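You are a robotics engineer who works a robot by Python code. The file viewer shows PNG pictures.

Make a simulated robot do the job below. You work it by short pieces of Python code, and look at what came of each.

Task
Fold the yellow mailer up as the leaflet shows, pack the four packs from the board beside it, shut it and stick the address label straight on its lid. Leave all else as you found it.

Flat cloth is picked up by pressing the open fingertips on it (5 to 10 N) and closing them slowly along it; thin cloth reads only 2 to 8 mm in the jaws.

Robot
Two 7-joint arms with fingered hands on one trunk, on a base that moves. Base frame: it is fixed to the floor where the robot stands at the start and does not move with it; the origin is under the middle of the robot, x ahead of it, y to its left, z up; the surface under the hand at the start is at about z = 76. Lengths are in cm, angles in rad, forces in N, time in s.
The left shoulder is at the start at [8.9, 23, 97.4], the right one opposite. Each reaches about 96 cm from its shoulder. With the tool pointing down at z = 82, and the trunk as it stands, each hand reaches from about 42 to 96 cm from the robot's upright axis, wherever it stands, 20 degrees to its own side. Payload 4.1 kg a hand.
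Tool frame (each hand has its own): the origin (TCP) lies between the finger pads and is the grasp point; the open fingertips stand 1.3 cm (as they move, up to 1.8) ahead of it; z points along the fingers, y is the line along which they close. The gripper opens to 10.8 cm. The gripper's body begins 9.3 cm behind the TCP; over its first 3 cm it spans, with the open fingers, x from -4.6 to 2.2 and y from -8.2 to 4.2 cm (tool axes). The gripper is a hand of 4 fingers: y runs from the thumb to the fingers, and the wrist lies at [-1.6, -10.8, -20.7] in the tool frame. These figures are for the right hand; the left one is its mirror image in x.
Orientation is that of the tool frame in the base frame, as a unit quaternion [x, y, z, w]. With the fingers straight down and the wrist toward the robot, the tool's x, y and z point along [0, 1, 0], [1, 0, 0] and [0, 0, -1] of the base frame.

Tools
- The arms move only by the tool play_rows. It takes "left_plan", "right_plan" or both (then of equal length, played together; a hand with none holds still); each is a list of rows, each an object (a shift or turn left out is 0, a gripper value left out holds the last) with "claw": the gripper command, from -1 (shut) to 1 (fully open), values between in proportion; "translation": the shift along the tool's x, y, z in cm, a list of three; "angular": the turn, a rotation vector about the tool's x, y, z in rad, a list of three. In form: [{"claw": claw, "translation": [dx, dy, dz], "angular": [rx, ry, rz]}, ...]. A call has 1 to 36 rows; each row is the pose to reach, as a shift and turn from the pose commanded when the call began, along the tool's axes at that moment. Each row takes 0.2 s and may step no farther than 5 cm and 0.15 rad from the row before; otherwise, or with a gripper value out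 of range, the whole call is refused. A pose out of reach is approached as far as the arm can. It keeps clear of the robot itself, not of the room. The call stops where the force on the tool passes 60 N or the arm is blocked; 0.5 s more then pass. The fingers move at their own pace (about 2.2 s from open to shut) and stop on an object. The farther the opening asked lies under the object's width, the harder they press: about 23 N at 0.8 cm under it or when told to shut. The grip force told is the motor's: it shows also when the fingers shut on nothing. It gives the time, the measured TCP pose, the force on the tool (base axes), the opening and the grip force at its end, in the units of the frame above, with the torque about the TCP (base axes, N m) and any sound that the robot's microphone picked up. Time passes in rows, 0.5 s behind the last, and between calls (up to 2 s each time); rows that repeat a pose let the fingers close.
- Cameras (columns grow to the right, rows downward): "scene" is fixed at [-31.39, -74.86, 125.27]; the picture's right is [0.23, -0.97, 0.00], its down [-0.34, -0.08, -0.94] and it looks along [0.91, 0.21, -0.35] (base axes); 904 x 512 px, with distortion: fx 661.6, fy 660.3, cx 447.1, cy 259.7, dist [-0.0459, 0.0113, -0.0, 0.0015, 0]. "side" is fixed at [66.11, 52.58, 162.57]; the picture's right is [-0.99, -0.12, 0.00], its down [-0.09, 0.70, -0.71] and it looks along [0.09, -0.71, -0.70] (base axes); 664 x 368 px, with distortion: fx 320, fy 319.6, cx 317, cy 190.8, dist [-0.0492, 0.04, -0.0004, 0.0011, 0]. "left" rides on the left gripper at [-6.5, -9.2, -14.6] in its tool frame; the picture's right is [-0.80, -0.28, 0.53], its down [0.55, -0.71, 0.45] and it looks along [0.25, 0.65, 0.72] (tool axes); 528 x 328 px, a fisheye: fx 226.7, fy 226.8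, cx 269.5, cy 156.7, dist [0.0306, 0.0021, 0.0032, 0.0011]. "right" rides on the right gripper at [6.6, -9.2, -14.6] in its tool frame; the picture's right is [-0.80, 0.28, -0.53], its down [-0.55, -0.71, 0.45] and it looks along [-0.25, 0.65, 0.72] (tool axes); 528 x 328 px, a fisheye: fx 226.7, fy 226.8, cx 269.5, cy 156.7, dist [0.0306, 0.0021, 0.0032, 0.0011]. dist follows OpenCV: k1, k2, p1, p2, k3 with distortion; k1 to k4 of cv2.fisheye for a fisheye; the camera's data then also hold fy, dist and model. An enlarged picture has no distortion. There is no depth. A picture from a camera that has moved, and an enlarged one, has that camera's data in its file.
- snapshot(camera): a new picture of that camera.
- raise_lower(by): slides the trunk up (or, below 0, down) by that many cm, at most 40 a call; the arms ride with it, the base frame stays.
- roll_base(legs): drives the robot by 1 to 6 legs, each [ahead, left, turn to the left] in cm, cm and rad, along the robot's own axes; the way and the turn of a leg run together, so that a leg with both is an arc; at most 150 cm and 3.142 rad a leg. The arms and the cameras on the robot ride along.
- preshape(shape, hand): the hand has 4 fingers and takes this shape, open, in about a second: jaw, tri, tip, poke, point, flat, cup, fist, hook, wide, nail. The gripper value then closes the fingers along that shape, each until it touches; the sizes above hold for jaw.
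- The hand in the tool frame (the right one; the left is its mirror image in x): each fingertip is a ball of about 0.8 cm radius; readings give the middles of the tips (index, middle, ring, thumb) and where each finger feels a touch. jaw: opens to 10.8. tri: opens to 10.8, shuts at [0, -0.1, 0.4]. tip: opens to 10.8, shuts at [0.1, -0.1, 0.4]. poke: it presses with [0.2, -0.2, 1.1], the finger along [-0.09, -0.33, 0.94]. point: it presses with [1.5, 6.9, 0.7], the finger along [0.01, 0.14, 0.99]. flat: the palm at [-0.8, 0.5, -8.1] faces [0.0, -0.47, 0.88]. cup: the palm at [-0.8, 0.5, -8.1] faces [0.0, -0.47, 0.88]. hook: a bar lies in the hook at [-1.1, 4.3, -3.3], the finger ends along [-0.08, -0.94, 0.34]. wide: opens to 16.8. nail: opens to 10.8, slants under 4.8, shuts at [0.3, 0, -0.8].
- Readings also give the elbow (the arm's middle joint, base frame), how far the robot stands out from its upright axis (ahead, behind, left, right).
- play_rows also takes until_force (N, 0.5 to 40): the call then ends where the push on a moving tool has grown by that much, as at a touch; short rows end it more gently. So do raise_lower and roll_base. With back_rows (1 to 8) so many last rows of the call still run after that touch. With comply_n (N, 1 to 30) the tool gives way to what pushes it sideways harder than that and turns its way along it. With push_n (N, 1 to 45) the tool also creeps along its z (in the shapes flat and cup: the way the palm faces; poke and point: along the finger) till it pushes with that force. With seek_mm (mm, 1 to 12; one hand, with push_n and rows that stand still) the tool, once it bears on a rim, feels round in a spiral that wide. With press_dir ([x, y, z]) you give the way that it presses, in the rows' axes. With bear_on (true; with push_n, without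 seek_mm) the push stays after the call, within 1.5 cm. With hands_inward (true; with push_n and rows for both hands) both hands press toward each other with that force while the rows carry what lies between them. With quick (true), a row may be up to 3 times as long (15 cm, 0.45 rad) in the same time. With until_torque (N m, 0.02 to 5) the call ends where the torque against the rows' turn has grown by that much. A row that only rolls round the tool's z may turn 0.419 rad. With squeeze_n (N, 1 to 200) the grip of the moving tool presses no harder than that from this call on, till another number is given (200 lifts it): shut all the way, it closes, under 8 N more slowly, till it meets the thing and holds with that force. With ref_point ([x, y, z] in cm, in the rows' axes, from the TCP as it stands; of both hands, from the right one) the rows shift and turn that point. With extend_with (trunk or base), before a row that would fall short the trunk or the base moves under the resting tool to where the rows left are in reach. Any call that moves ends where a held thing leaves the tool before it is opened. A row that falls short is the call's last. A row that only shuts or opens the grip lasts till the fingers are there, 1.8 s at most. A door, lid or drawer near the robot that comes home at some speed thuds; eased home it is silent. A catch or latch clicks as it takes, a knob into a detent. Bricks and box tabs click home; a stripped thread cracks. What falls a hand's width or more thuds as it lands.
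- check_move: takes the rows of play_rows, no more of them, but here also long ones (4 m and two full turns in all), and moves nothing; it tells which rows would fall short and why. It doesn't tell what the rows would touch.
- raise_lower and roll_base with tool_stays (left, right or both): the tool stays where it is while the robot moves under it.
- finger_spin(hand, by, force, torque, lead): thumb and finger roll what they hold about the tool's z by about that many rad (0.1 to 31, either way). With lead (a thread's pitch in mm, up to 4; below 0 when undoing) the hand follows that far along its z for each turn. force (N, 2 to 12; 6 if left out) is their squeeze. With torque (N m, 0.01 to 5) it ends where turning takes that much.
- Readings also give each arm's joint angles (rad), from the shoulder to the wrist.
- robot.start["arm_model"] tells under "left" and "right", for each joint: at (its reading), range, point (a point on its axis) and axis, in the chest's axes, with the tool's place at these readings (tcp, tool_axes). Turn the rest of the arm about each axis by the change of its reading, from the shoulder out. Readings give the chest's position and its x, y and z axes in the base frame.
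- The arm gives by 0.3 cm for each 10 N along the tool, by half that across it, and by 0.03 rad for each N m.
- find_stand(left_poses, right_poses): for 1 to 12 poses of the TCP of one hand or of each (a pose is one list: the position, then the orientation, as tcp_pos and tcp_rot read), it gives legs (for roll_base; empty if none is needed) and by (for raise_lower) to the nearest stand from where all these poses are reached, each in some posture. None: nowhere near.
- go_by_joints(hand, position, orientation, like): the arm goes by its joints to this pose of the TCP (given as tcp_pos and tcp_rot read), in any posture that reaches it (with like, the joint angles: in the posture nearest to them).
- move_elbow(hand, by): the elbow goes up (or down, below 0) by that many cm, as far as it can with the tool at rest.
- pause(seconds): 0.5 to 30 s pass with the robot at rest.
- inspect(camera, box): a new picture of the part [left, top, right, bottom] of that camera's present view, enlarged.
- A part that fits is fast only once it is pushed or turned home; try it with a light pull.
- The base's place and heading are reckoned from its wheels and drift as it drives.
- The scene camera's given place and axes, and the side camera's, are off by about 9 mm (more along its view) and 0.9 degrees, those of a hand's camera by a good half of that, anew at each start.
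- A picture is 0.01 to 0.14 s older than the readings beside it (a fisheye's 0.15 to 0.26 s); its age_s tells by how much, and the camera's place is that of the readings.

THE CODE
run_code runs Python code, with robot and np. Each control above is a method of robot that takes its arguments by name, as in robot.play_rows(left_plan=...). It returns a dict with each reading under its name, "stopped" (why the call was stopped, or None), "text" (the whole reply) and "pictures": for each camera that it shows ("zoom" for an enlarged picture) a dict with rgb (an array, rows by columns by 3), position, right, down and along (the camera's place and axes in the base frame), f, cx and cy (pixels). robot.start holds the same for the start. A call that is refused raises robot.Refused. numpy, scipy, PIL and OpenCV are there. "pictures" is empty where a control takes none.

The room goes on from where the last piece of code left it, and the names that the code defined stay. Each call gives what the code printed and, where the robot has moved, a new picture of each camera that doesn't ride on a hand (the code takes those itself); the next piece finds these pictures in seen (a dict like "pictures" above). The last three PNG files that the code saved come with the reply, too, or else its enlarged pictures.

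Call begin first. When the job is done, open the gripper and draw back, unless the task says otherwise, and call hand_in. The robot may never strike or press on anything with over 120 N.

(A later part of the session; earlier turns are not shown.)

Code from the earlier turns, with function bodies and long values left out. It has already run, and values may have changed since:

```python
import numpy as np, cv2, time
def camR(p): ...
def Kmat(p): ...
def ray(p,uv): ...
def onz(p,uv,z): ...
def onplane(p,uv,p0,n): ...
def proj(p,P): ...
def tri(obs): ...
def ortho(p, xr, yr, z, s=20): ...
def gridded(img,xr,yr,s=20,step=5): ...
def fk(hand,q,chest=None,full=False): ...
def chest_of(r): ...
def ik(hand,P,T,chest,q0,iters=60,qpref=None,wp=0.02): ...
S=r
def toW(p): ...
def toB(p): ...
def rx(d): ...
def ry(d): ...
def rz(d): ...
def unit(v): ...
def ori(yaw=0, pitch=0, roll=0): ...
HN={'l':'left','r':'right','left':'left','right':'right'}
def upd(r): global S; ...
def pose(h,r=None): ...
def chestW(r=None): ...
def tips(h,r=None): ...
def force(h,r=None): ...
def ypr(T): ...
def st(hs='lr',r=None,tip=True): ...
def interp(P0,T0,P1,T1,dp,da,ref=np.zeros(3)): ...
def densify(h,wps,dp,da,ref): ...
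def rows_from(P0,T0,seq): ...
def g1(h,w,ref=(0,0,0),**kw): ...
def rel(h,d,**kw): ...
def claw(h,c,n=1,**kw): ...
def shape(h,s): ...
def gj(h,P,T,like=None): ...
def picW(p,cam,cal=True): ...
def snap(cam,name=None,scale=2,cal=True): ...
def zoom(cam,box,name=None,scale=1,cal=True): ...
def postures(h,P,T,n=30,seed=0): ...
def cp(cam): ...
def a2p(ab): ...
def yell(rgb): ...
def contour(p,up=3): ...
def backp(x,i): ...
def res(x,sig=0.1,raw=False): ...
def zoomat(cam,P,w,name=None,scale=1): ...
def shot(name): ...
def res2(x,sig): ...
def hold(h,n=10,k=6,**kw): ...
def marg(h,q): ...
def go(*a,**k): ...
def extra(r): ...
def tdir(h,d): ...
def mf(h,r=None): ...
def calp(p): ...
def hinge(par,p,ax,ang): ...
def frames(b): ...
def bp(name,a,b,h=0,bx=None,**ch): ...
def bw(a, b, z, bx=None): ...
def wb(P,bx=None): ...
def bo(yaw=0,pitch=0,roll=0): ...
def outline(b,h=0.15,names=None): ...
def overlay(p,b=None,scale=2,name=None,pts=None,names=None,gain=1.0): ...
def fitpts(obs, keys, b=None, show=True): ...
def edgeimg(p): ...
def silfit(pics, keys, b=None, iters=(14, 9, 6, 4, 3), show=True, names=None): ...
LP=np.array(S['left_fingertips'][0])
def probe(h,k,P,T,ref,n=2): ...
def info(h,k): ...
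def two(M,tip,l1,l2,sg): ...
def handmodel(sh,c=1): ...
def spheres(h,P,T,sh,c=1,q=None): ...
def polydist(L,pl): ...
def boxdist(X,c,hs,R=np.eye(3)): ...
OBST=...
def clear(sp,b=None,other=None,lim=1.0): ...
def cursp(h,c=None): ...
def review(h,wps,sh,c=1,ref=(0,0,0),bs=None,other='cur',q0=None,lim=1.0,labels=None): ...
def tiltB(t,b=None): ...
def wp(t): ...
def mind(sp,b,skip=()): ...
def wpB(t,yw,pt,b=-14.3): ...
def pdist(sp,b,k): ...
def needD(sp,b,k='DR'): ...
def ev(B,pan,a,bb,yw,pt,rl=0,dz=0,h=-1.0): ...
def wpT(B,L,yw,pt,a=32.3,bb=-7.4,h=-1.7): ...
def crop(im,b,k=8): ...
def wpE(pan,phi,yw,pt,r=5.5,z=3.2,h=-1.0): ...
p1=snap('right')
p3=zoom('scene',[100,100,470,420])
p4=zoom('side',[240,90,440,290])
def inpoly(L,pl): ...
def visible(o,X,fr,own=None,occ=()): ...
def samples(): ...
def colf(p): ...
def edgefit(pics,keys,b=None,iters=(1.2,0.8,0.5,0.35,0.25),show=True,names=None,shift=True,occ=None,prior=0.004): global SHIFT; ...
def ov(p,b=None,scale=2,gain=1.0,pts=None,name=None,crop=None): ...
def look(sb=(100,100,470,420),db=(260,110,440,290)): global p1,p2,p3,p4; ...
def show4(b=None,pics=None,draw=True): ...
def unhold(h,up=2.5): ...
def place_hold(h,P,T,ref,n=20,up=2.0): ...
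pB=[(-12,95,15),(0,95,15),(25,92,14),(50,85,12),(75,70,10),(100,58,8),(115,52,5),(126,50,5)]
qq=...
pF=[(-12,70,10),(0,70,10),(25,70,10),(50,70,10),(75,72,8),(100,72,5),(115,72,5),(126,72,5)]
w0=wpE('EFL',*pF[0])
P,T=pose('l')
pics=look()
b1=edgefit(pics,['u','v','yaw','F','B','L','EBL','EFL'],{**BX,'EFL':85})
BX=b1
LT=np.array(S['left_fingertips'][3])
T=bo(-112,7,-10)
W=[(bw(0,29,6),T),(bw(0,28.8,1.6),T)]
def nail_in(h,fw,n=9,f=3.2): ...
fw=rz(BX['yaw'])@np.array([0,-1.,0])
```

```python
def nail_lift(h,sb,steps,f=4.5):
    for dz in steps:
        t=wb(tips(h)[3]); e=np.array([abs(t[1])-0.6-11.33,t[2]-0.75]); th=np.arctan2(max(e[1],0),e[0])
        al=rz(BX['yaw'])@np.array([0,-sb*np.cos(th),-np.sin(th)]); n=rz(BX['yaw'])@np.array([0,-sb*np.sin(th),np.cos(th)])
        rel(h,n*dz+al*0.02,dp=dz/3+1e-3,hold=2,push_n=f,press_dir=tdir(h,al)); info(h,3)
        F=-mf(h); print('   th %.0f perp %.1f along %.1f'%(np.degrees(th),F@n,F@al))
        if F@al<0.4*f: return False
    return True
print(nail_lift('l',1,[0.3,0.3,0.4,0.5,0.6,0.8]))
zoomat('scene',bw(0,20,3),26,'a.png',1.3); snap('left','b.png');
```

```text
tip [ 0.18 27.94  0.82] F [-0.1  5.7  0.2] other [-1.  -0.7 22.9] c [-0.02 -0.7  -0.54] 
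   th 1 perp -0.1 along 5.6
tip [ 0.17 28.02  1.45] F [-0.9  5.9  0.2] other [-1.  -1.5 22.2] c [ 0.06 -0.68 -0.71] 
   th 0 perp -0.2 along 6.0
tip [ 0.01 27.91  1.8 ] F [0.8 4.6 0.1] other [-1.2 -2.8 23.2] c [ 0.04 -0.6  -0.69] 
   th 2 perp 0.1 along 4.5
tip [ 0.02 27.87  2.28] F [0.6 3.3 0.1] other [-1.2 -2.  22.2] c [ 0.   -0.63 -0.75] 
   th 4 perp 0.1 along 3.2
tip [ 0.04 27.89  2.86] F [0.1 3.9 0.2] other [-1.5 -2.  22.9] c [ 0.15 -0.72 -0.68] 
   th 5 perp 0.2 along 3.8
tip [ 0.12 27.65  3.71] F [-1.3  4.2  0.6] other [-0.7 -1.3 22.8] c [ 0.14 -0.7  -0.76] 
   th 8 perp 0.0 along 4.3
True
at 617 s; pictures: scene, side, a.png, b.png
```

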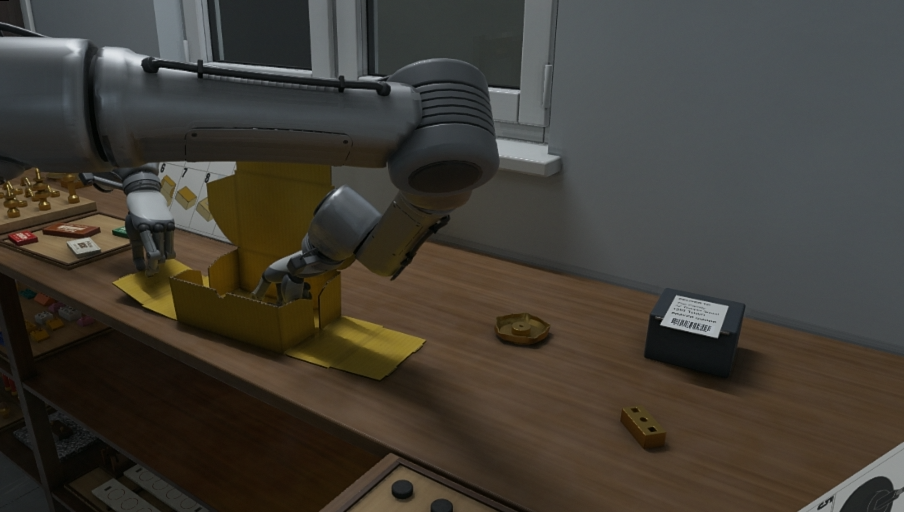

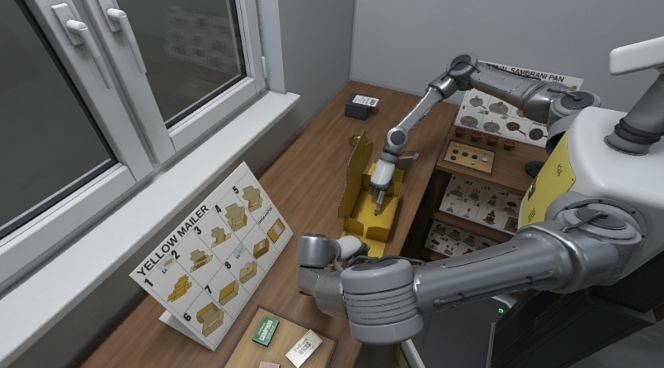

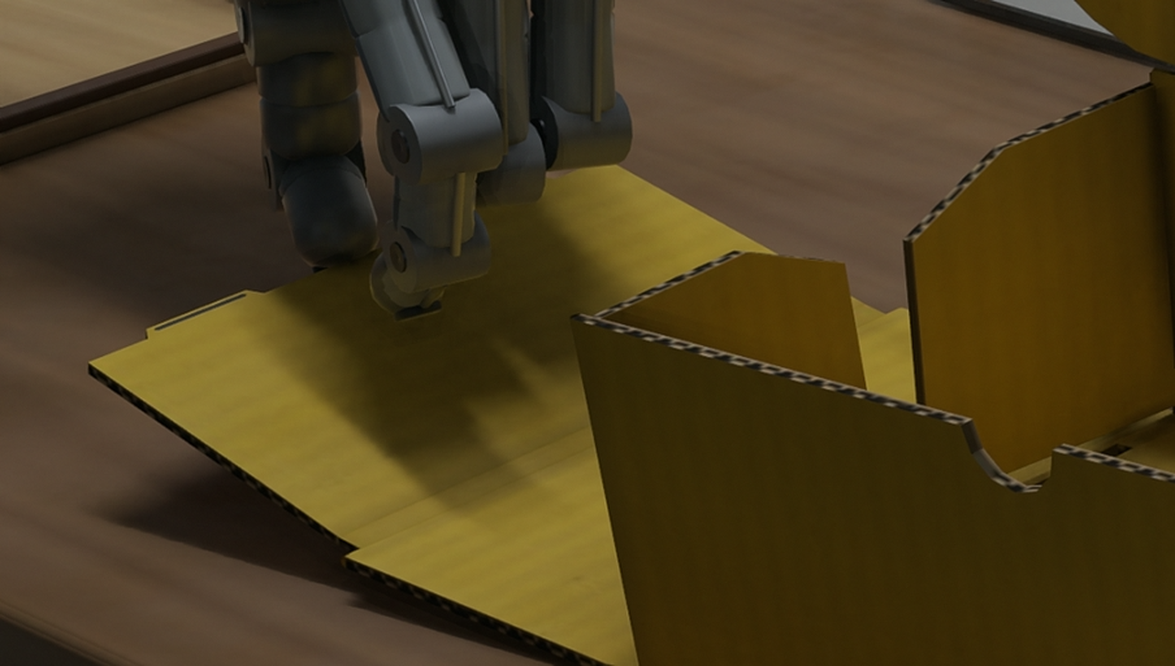

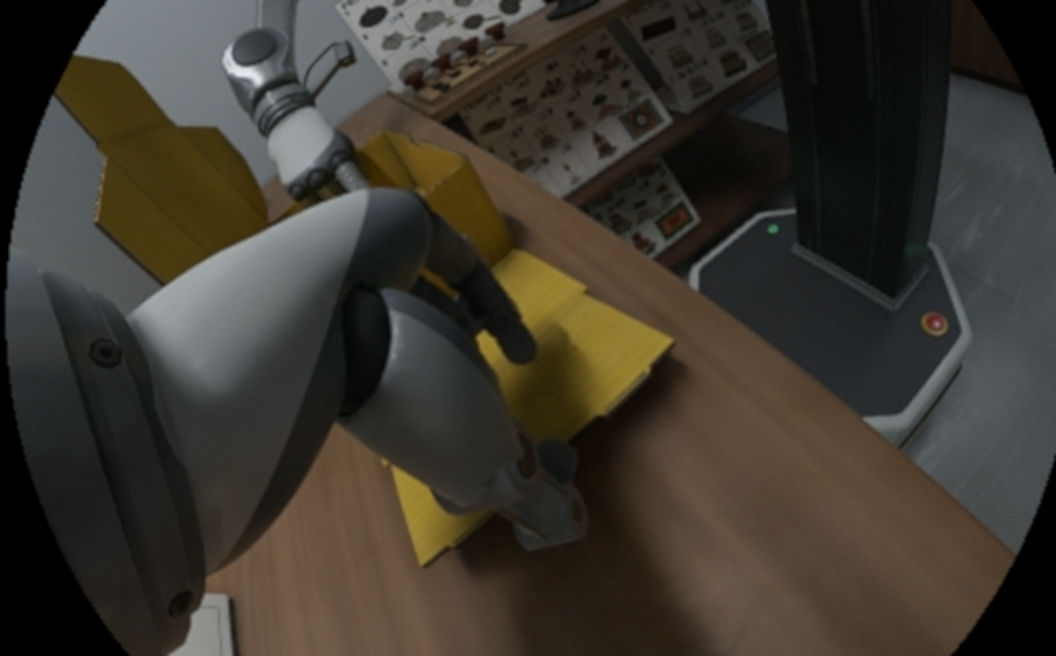

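```python
print(nail_lift('l',1,[1.2,1.5,1.5,1.8,1.8,1.8],f=3.0))
pics=look(); b1=edgefit([p1,p3,p4],['SL','RL','IL'],{**BX,'SL':36,'RL':10,'IL':8},iters=(2,1.2,0.8,0.5,0.3)); ov(p3,b1,1.3,1.4,name='c.png')
rel('l',rz(7)@np.array([0,6.5,1.0]),dp=0.5); upd(robot.pause(seconds=1))
pics=look(); b2=edgefit(pics,['u','v','yaw','SL','RL','IL'],{**BX,'SL':14,'RL':3,'IL':3},iters=(2,1.2,0.8,0.5,0.3)); show4(b2)
```

```text
tip [ 0.03 27.31  4.89] F [0.4 2.7 0.2] other [-1.6 -1.  22.4] c [ 0.16 -0.73 -0.57] 
   th 11 perp 0.3 along 2.6
tip [ 0.07 26.89  6.18] F [-0.1  2.1  0.3] other [-1.  -0.4 22.4] c [ 0.14 -0.65 -0.73] 
   th 15 perp 0.2 along 2.1
tip [ 0.07 26.21  7.61] F [-0.1  1.1 -0.7] other [-0.8 -0.2 22.6] c [ 0.1  -0.66 -0.72] 
   th 20 perp 1.0 along 0.8
False
{'SL': 17.36, 'RL': 64.65, 'IL': 7.64} n 1025 med 0.052 cam shifts {'right': [0.23, -0.19, -0.27], 'scene': [-0.02, 0.0, -0.14], 'side': [0.06, 0.09, 0.08]}
{'u': 60.68, 'v': -2.8, 'yaw': 6.87, 'SL': -0.11, 'RL': -4.0, 'IL': 45.5} n 1227 med 0.044 cam shifts {'right': [0.19, -0.23, -0.27], 'left': [0.07, -0.11, 0.24], 'scene': [-0.03, -0.01, -0.15], 'side': [-0.01, 0.07, 0.1]}
at 626 s; pictures: scene, side, c.png, a.png, b.png
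```

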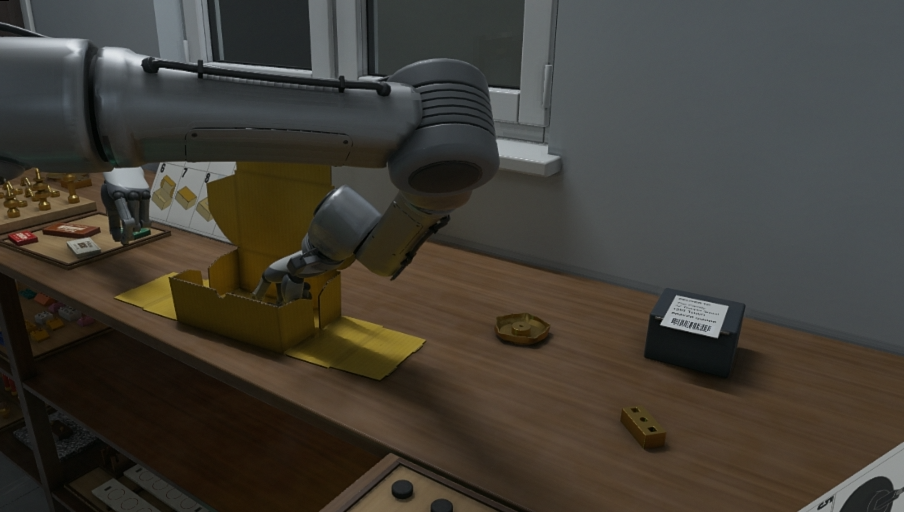

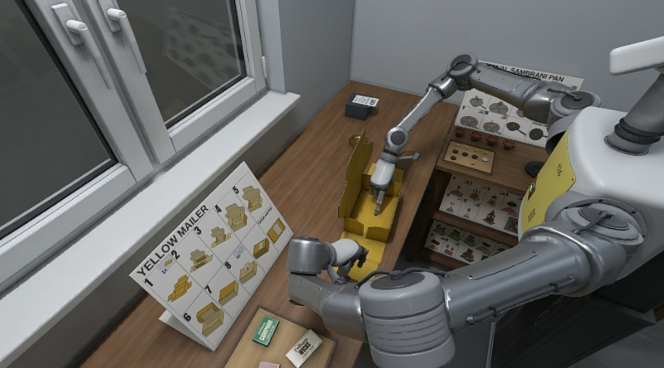

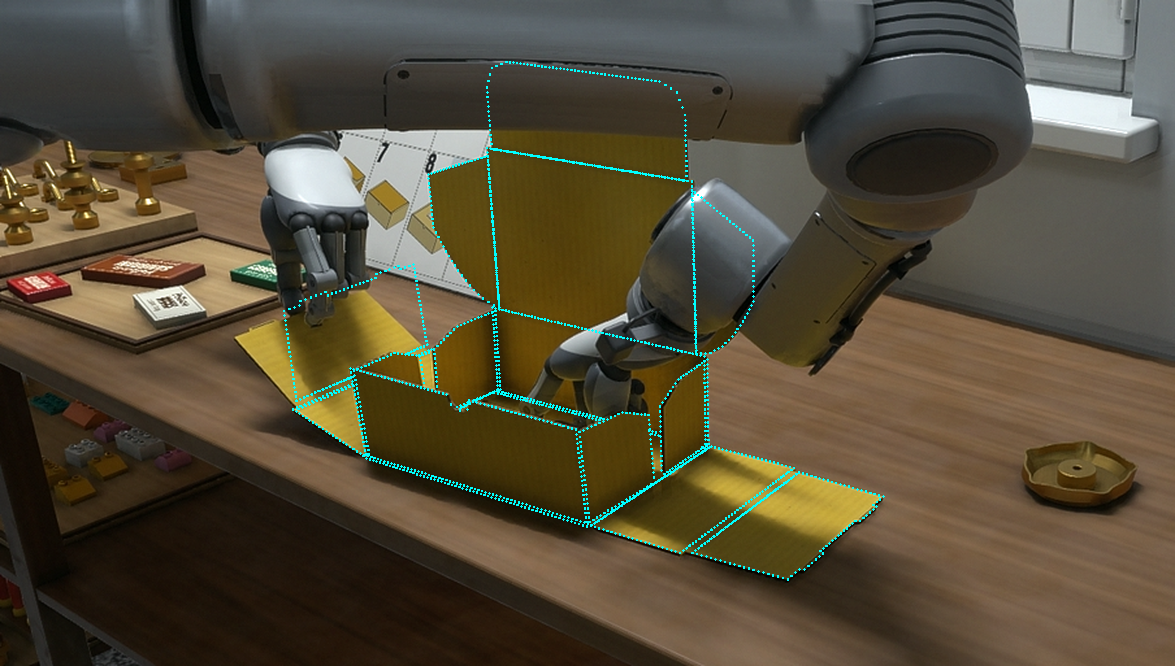

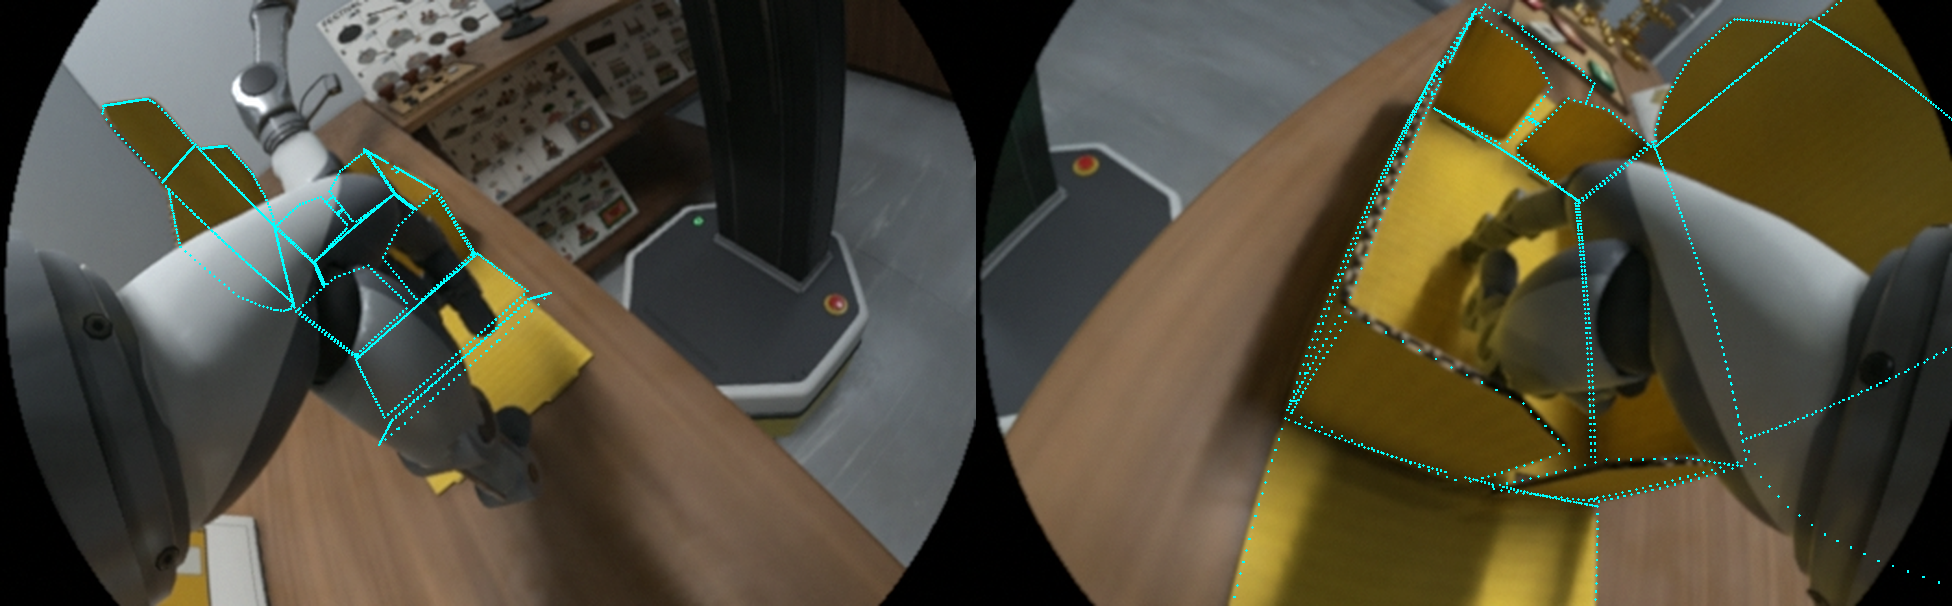

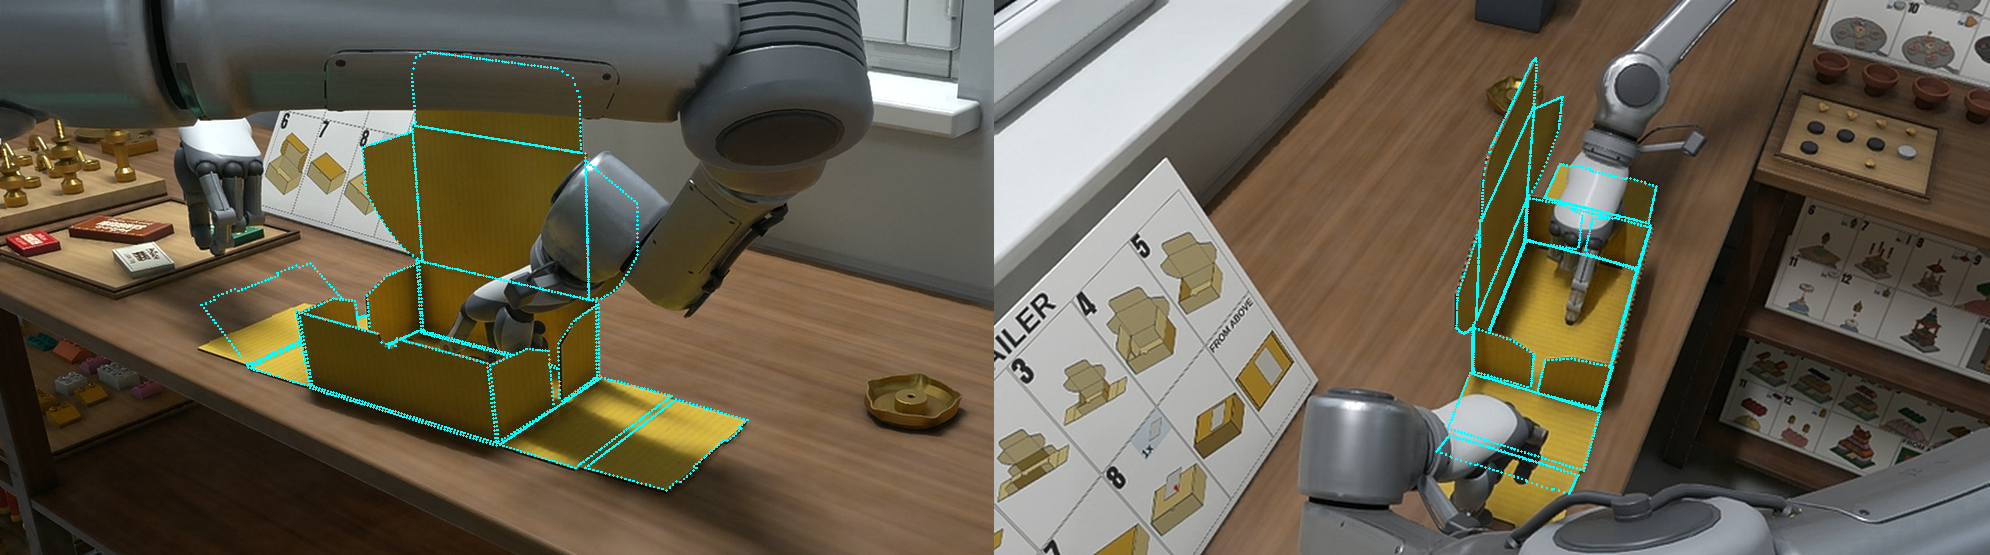

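```python
def nail_lift(h,sb,steps,f=4.5,verbose=True):
    for dz in steps:
        t=wb(tips(h)[3]); e=np.array([abs(t[1])-0.6-11.33,t[2]-0.75]); th=np.arctan2(max(e[1],0),e[0]); tm=th+dz/32
        al=rz(BX['yaw'])@np.array([0,-sb*np.cos(tm),-np.sin(tm)]); n=rz(BX['yaw'])@np.array([0,-sb*np.sin(tm),np.cos(tm)])
        rel(h,n*dz+al*0.05*dz,dp=dz/4+1e-3,hold=3,push_n=f,press_dir=tdir(h,al))
        F=-mf(h); t=wb(tips(h)[3]); print('tip',t,'th %.0f R %.2f perp %.1f along %.1f'%(np.degrees(th+dz/16),np.hypot(abs(t[1])-0.6-11.33,t[2]-0.75),F@n,F@al))
        if F@al<0.6 and F@n<0.4: return False
    return True
T=bo(-112,7,-10)
go(l=[(bw(0,30,5),T),(bw(0,28.6,1.6),T)],lref=LT,dp=1.5)
go(l=(bw(0,28.6,0.3),T),lref=LT,dp=0.15,until_force=1.5)
if nail_in('l',fw) and nail_lift('l',1,[0.3,0.3,0.4,0.6,0.9,1.2],4):
    print(nail_lift('l',1,[1.3]*6,f=3.0))
zoomat('scene',bw(0,16,7),36,'a.png',1.3); snap('left','b.png'); print(clear(cursp('l',-0.3),{**BX,'SL':35,'RL':10,'IL':10},lim=2))
```

```text
tip [ 0.04 28.52  0.84] F [-0.5 -0.4  2.1] other [-0.9 -0.7 22.6] c [ 0.22 -0.7  -0.95] 
tip [ 0.07 28.35  0.79] F [-0.3  0.8  2.1] other [-0.7  0.2 22.5] c [ 0.2  -0.55 -0.93] 
tip [ 0.15 28.06  0.73] F [0.  1.3 2.7] other [-1.2 -0.1 22.4] c [ 0.11 -0.73 -0.8 ] 
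tip [-0.04 27.98  0.83] F [-1.3  2.6  1.9] other [-0.7 -0.4 22.6] c [ 0.17 -0.65 -0.8 ] 
tip [ 0.06 28.13  0.75] F [-2.6  6.4  3.8] other [-0.4 -1.2 22.6] c [ 0.25 -0.64 -0.92] 
tip [ 0.   28.01  1.16] th 1 R 16.09 perp 0.4 along 6.2
tip [ 0.04 27.95  1.4 ] th 3 R 16.03 perp 0.1 along 4.2
tip [ 0.01 28.03  1.86] th 4 R 16.14 perp 0.4 along 3.4
tip [ 0.07 28.05  2.45] th 6 R 16.21 perp 0.0 along 3.6
tip [ 0.06 27.86  3.31] th 9 R 16.13 perp 0.2 along 4.5
tip [ 0.16 27.72  4.33] th 13 R 16.19 perp 0.6 along 4.2
tip [ 0.06 26.96  5.73] th 17 R 15.84 perp 0.2 along 1.2
tip [ 0.01 26.41  6.85] th 23 R 15.71 perp 0.5 along 1.8
tip [ 0.06 25.67  8.  ] th 28 R 15.53 perp 0.9 along 2.0
tip [-0.05 24.98  9.22] th 32 R 15.56 perp 0.7 along 2.4
tip [ 0.01 24.18 10.26] th 38 R 15.51 perp 0.7 along 2.0
tip [-0.03 23.37 11.09] th 42 R 15.42 perp 0.3 along 2.0
True
IL:th3 -0.1
at 657 s; pictures: scene, side, a.png, b.png
```

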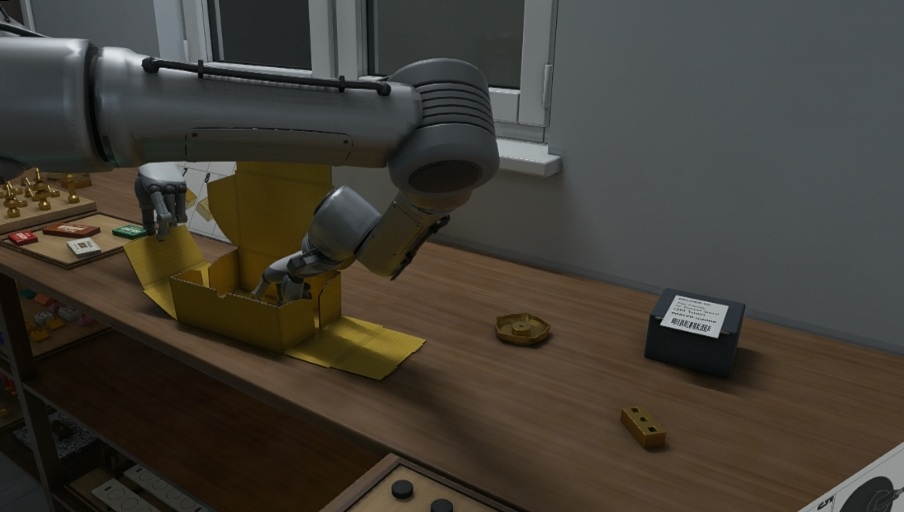

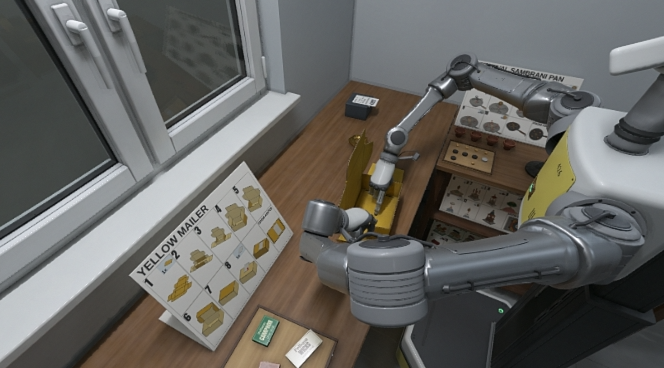

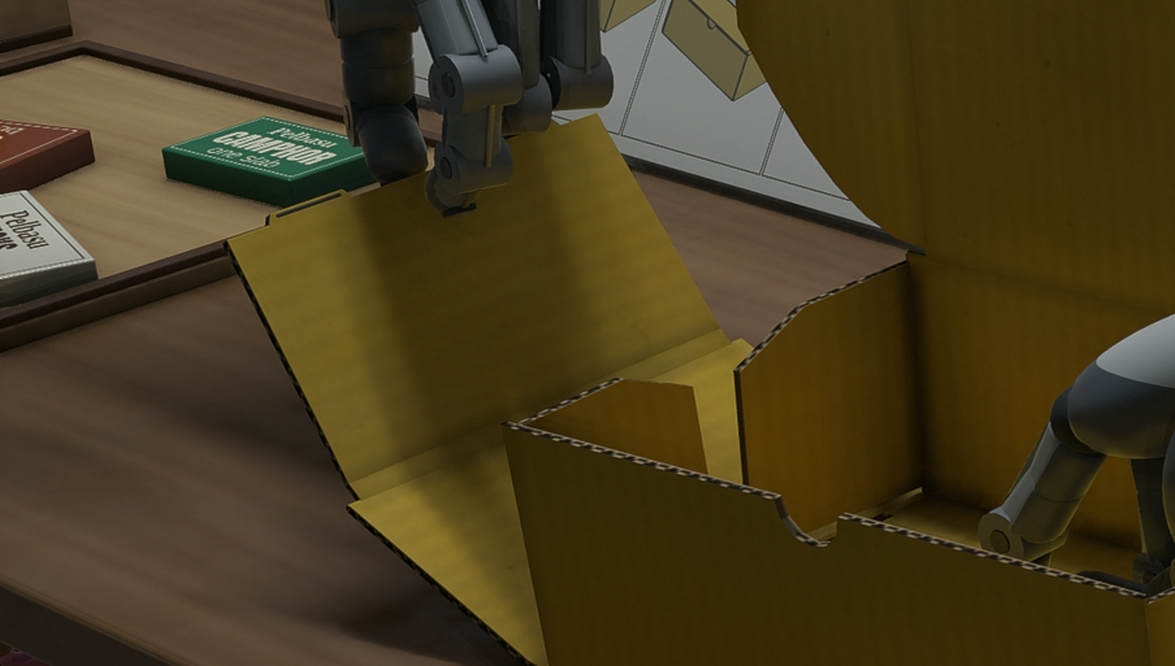

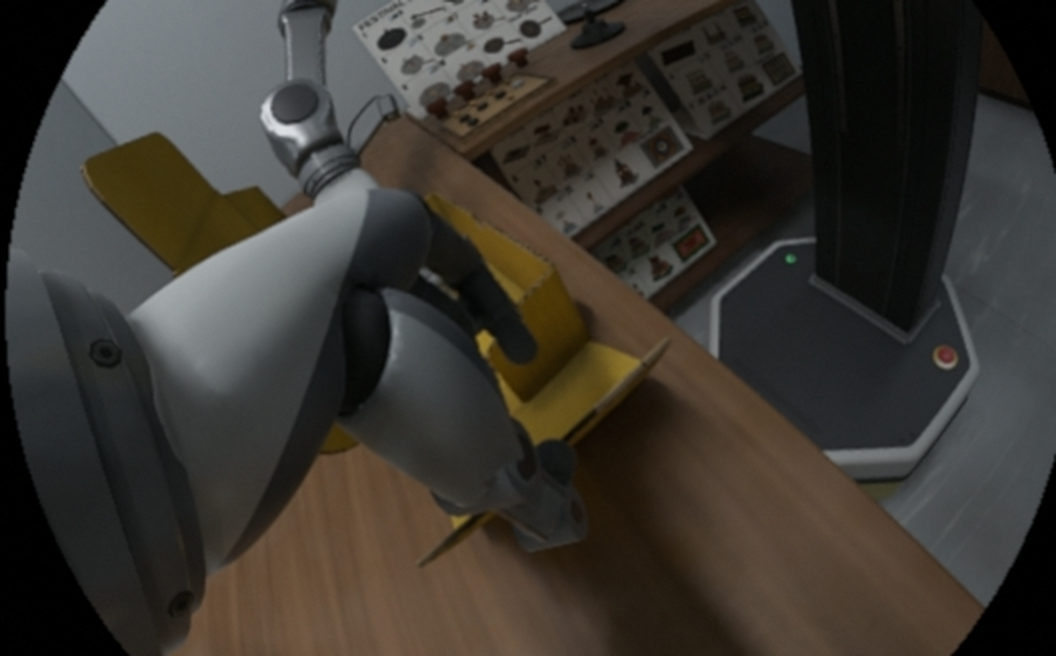

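```python
print(nail_lift('l',1,[1.3]*4,f=2.0))
zoomat('scene',bw(0,16,7),36,'c.png',1.3)
T=pose('l')[1]; t=wb(tips('l')[3])
go(l=[(bw(0,t[1]+3,t[2]-1.8),T),(bw(0,t[1]+7,t[2]-4),T),(bw(0,36,10),T),(bw(0,36,12),bo(-90,5,0))],lref=LT,dp=0.7)
pics=look()
best=None
for s0 in (12,20,28):
    b2=edgefit(pics,['SL','RL','IL'],{**BX,'SL':s0,'RL':5,'IL':4},iters=(1.5,0.8,0.5,0.3),prior=0.02,names=['SL','RL','IL','base','F','L','T'])
show4(draw=False)
```

```text
tip [ 0.13 22.24 12.07] th 47 R 15.31 perp 0.7 along 1.8
tip [-0.04 21.22 12.73] th 52 R 15.16 perp 0.6 along 1.8
tip [-0.03 20.22 13.34] th 57 R 15.07 perp 0.1 along 1.0
tip [ 0.11 18.86 14.16] th 61 R 15.10 perp 0.6 along 1.9
True
{'SL': 19.44, 'RL': -1.8, 'IL': -5.41} n 589 med 0.038 cam shifts {'right': [-0.02, -0.84, 1.21], 'left': [-0.19, -0.09, 0.23], 'scene': [-0.09, 0.05, -0.17], 'side': [0.2, 0.08, 0.07]}
{'SL': 20.4, 'RL': 9.37, 'IL': 4.55} n 632 med 0.032 cam shifts {'right': [0.12, -0.55, -0.28], 'left': [-0.21, -0.02, 0.23], 'scene': [-0.06, 0.05, -0.19], 'side': [0.19, 0.04, 0.13]}
{'SL': 23.23, 'RL': 7.37, 'IL': 2.39} n 632 med 0.035 cam shifts {'right': [0.11, -0.75, -0.08], 'left': [-0.16, -0.21, 0.24], 'scene': [0.27, -0.22, -0.42], 'side': [0.21, -0.09, 0.15]}
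at 671 s; pictures: scene, side, c.png, a.png, b.png
```

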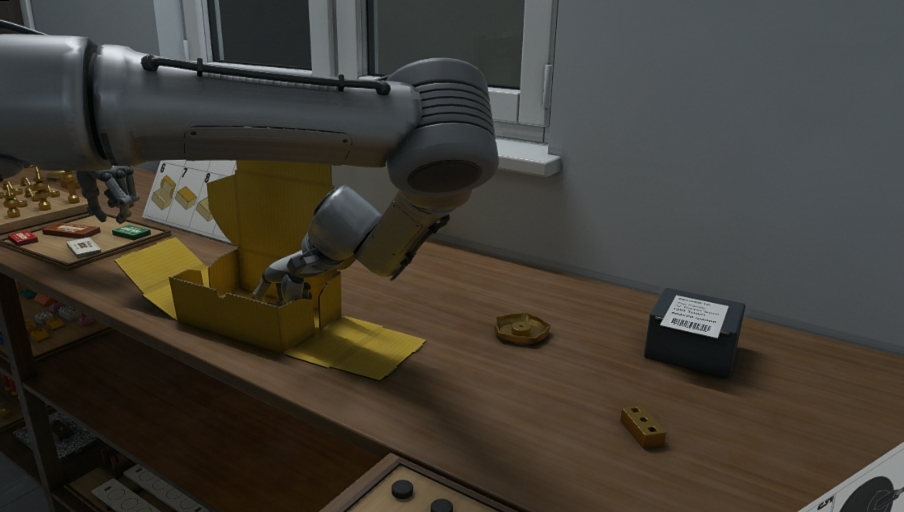

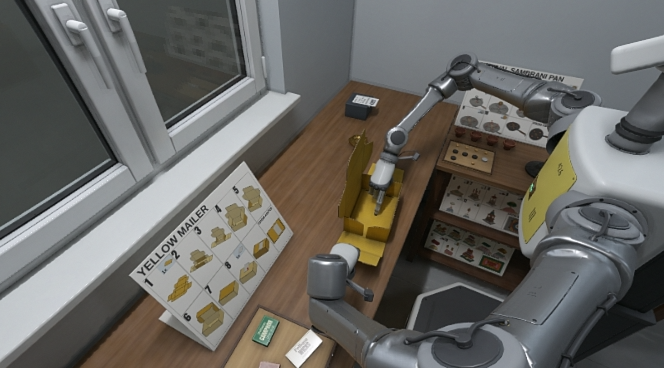

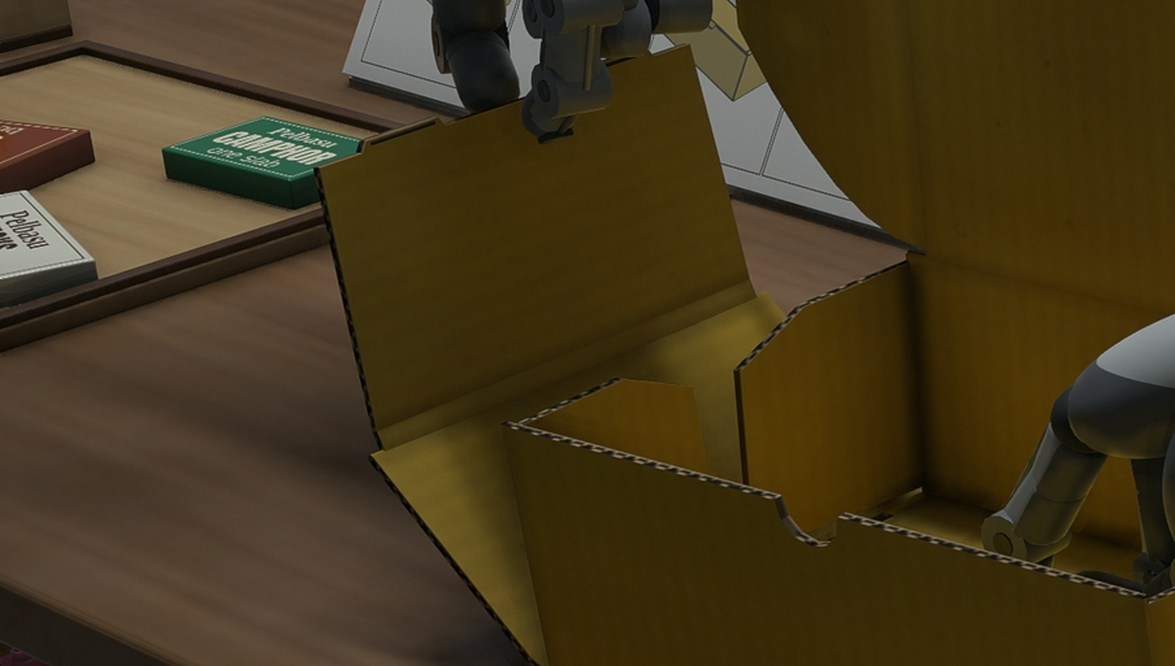

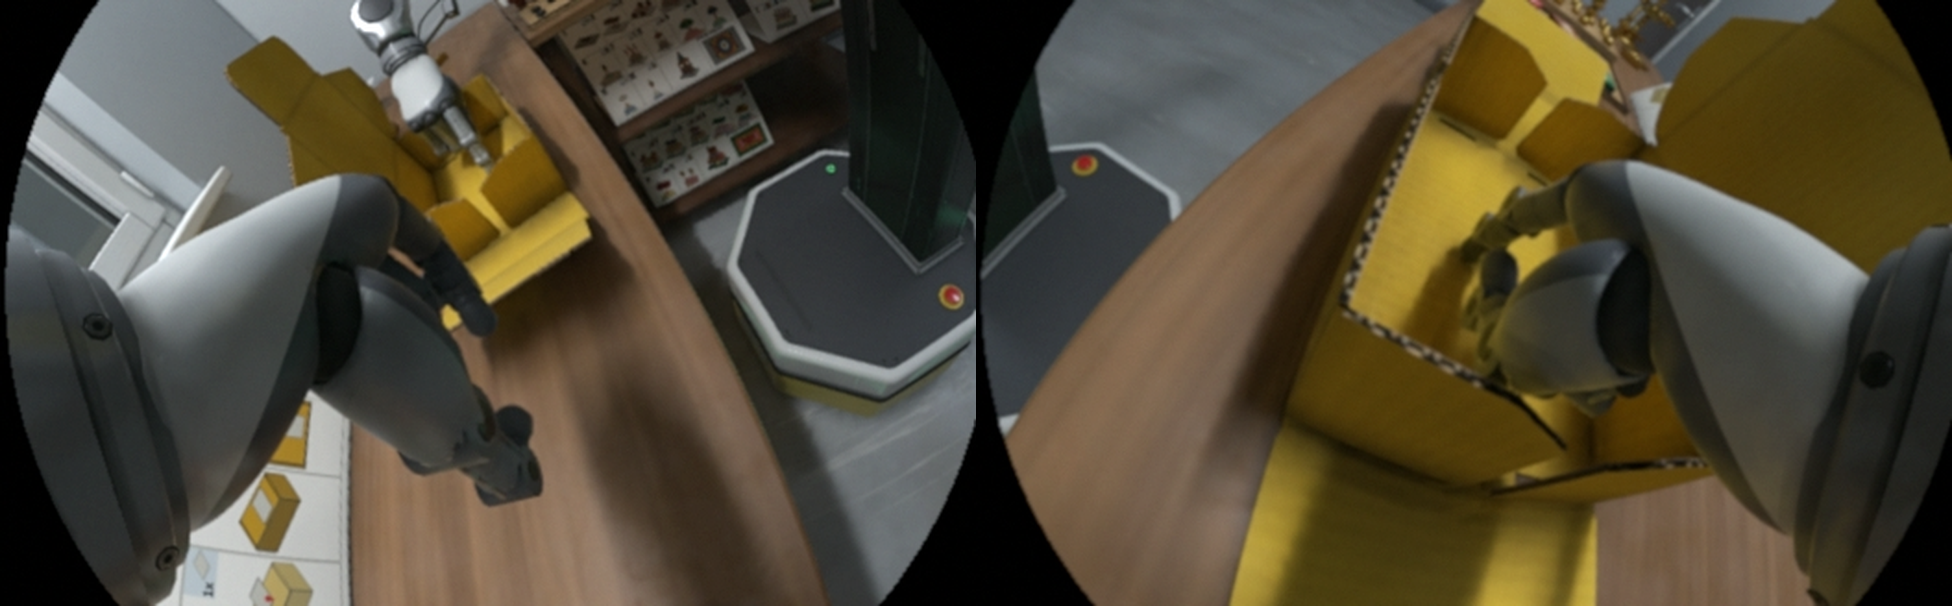

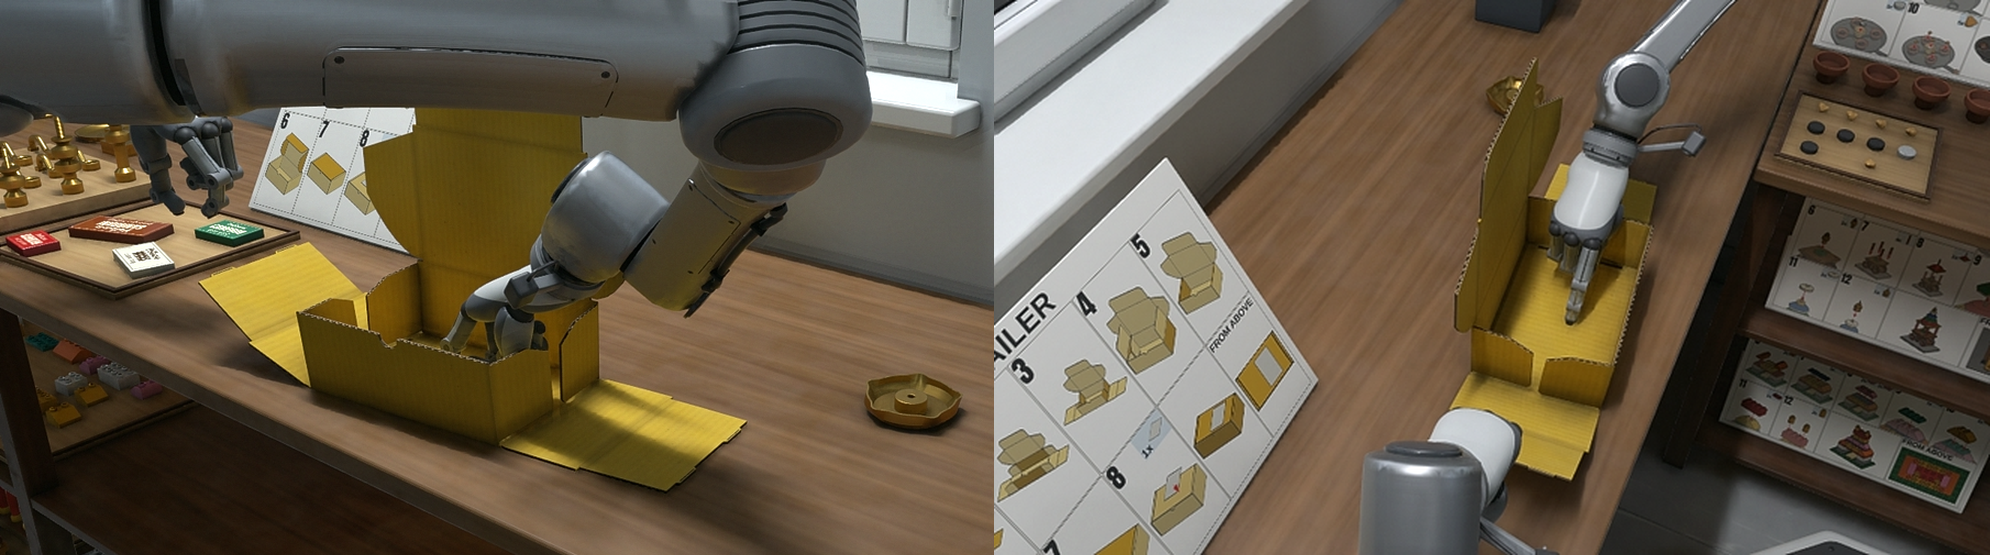

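```python
BX.update(SL=20.4,RL=9.4,IL=4.5)
claw('l',0); upd(robot.pause(seconds=0.5)); LT=np.array(S['left_fingertips'][3])
def side(n,s,r,i): return {'S'+n:s,'R'+n:r,'I'+n:i}
def wpS(n,s,r,i,pt,rr=6.5,h=-1.0,a=-1.0):
    sb=1 if n=='L' else -1
    return (bp('I'+n,a,sb*(19.85+rr),h,**side(n,s,r,i)),bo(-sb*88,pt))
path=[(20,9,4,18),(28,13,8,18),(40,15,10,15),(53,16,11,12),(66,17,12,10),(78,17,12,8),(88,18,12,5),(90,30,15,3),(90,44,18,0)]
e=wpS('L',17,8,4,18)
W=[(e[0]+rz(7)@[0,9,4],e[1]),(e[0]+rz(7)@[0,8.5,0],e[1])]
print(wb(e[0]))
review('l',W+[e]+[wpS('L',*p) for p in path],'nail',0,ref=LT,bs=[BX]*3+[{**BX,**side('L',*p[:3])} for p in path],labels=['a','b','c']+[p[:3] for p in path]);
```

```text
[-1.   25.61  5.01]
a ok m0.60 j4 q6 0.6 ez119 
b ok m0.66 j4 q6 0.6 ez116 IL:idx3 0.9
c ok m0.62 j4 q6 0.4 ez113 IL:th3 1.0
(20, 9, 4) ok m0.61 j4 q6 0.4 ez113 IL:th3 -0.1,th2 0.9
(28, 13, 8) ok m0.58 j4 q6 0.4 ez114 IL:th3 -0.1
(40, 15, 10) ok m0.55 j4 q6 0.4 ez117 IL:th3 -0.1
(53, 16, 11) ok m0.54 j4 q6 0.4 ez120 IL:th3 -0.1
(66, 17, 12) ok m0.55 j4 q6 0.3 ez122 IL:th3 -0.1
(78, 17, 12) ok m0.57 j4 q6 0.3 ez124 IL:th3 -0.1
(88, 18, 12) ok m0.54 j3 q6 0.2 ez127 IL:th3 -0.1
(90, 30, 15) ok m0.47 j3 q6 0.2 ez128 IL:th3 -0.0
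(90, 44, 18) ok m0.39 j3 q6 0.2 ez129 IL:th3 -0.0 | OTHER:idx3 0.7,idx2 0.9
at 672 s; pictures: scene, side
```

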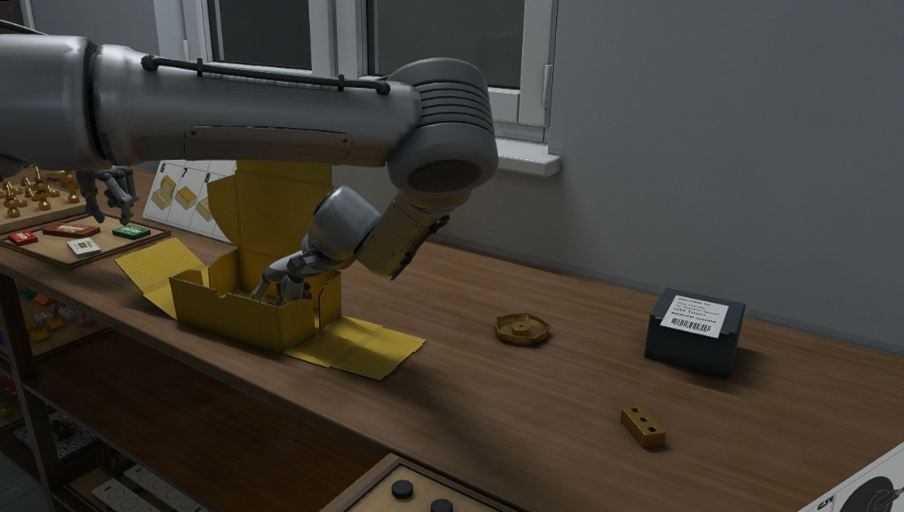

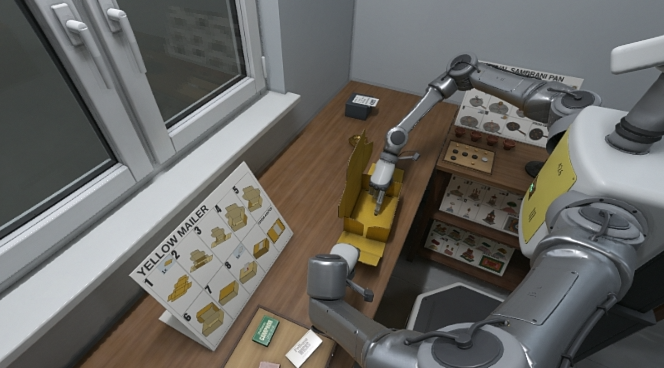

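```python
W=[(bw(-1,28.4,13),e[1]),(bw(-1,28.4,5.4),e[1])]
review('l',W,'nail',0,ref=LT)
go(l=W,lref=LT,dp=1.2)
go(l=[e]+[wpS('L',*p) for p in path[:4]],lref=LT,dp=0.7,da=0.06,hold=2); info('l',3)
zoomat('scene',bw(0,14,8),36,'a.png',1.3)
go(l=[wpS('L',*p) for p in path[4:7]],lref=LT,dp=0.6,da=0.06,hold=2); info('l',3)
zoomat('scene',bw(0,12,8),36,'b.png',1.3); snap('right','c.png');
```

```text
0 ok m0.53 j4 q6 0.5 ez119 
1 ok m0.63 j4 q6 0.5 ez113 
tip [-1.15 18.41 13.5 ] F [ 0.   0.8 -0.9] other [-0.7 -0.4 22.7] c [ 0.16 -0.79  0.07] 
tip [-1.06  9.01 14.7 ] F [-0.1  0.7 -0.2] other [-0.4 -0.1 21.9] c [ 0.06 -0.63 -0.23]
at 686 s; pictures: scene, side, a.png, b.png, c.png
```

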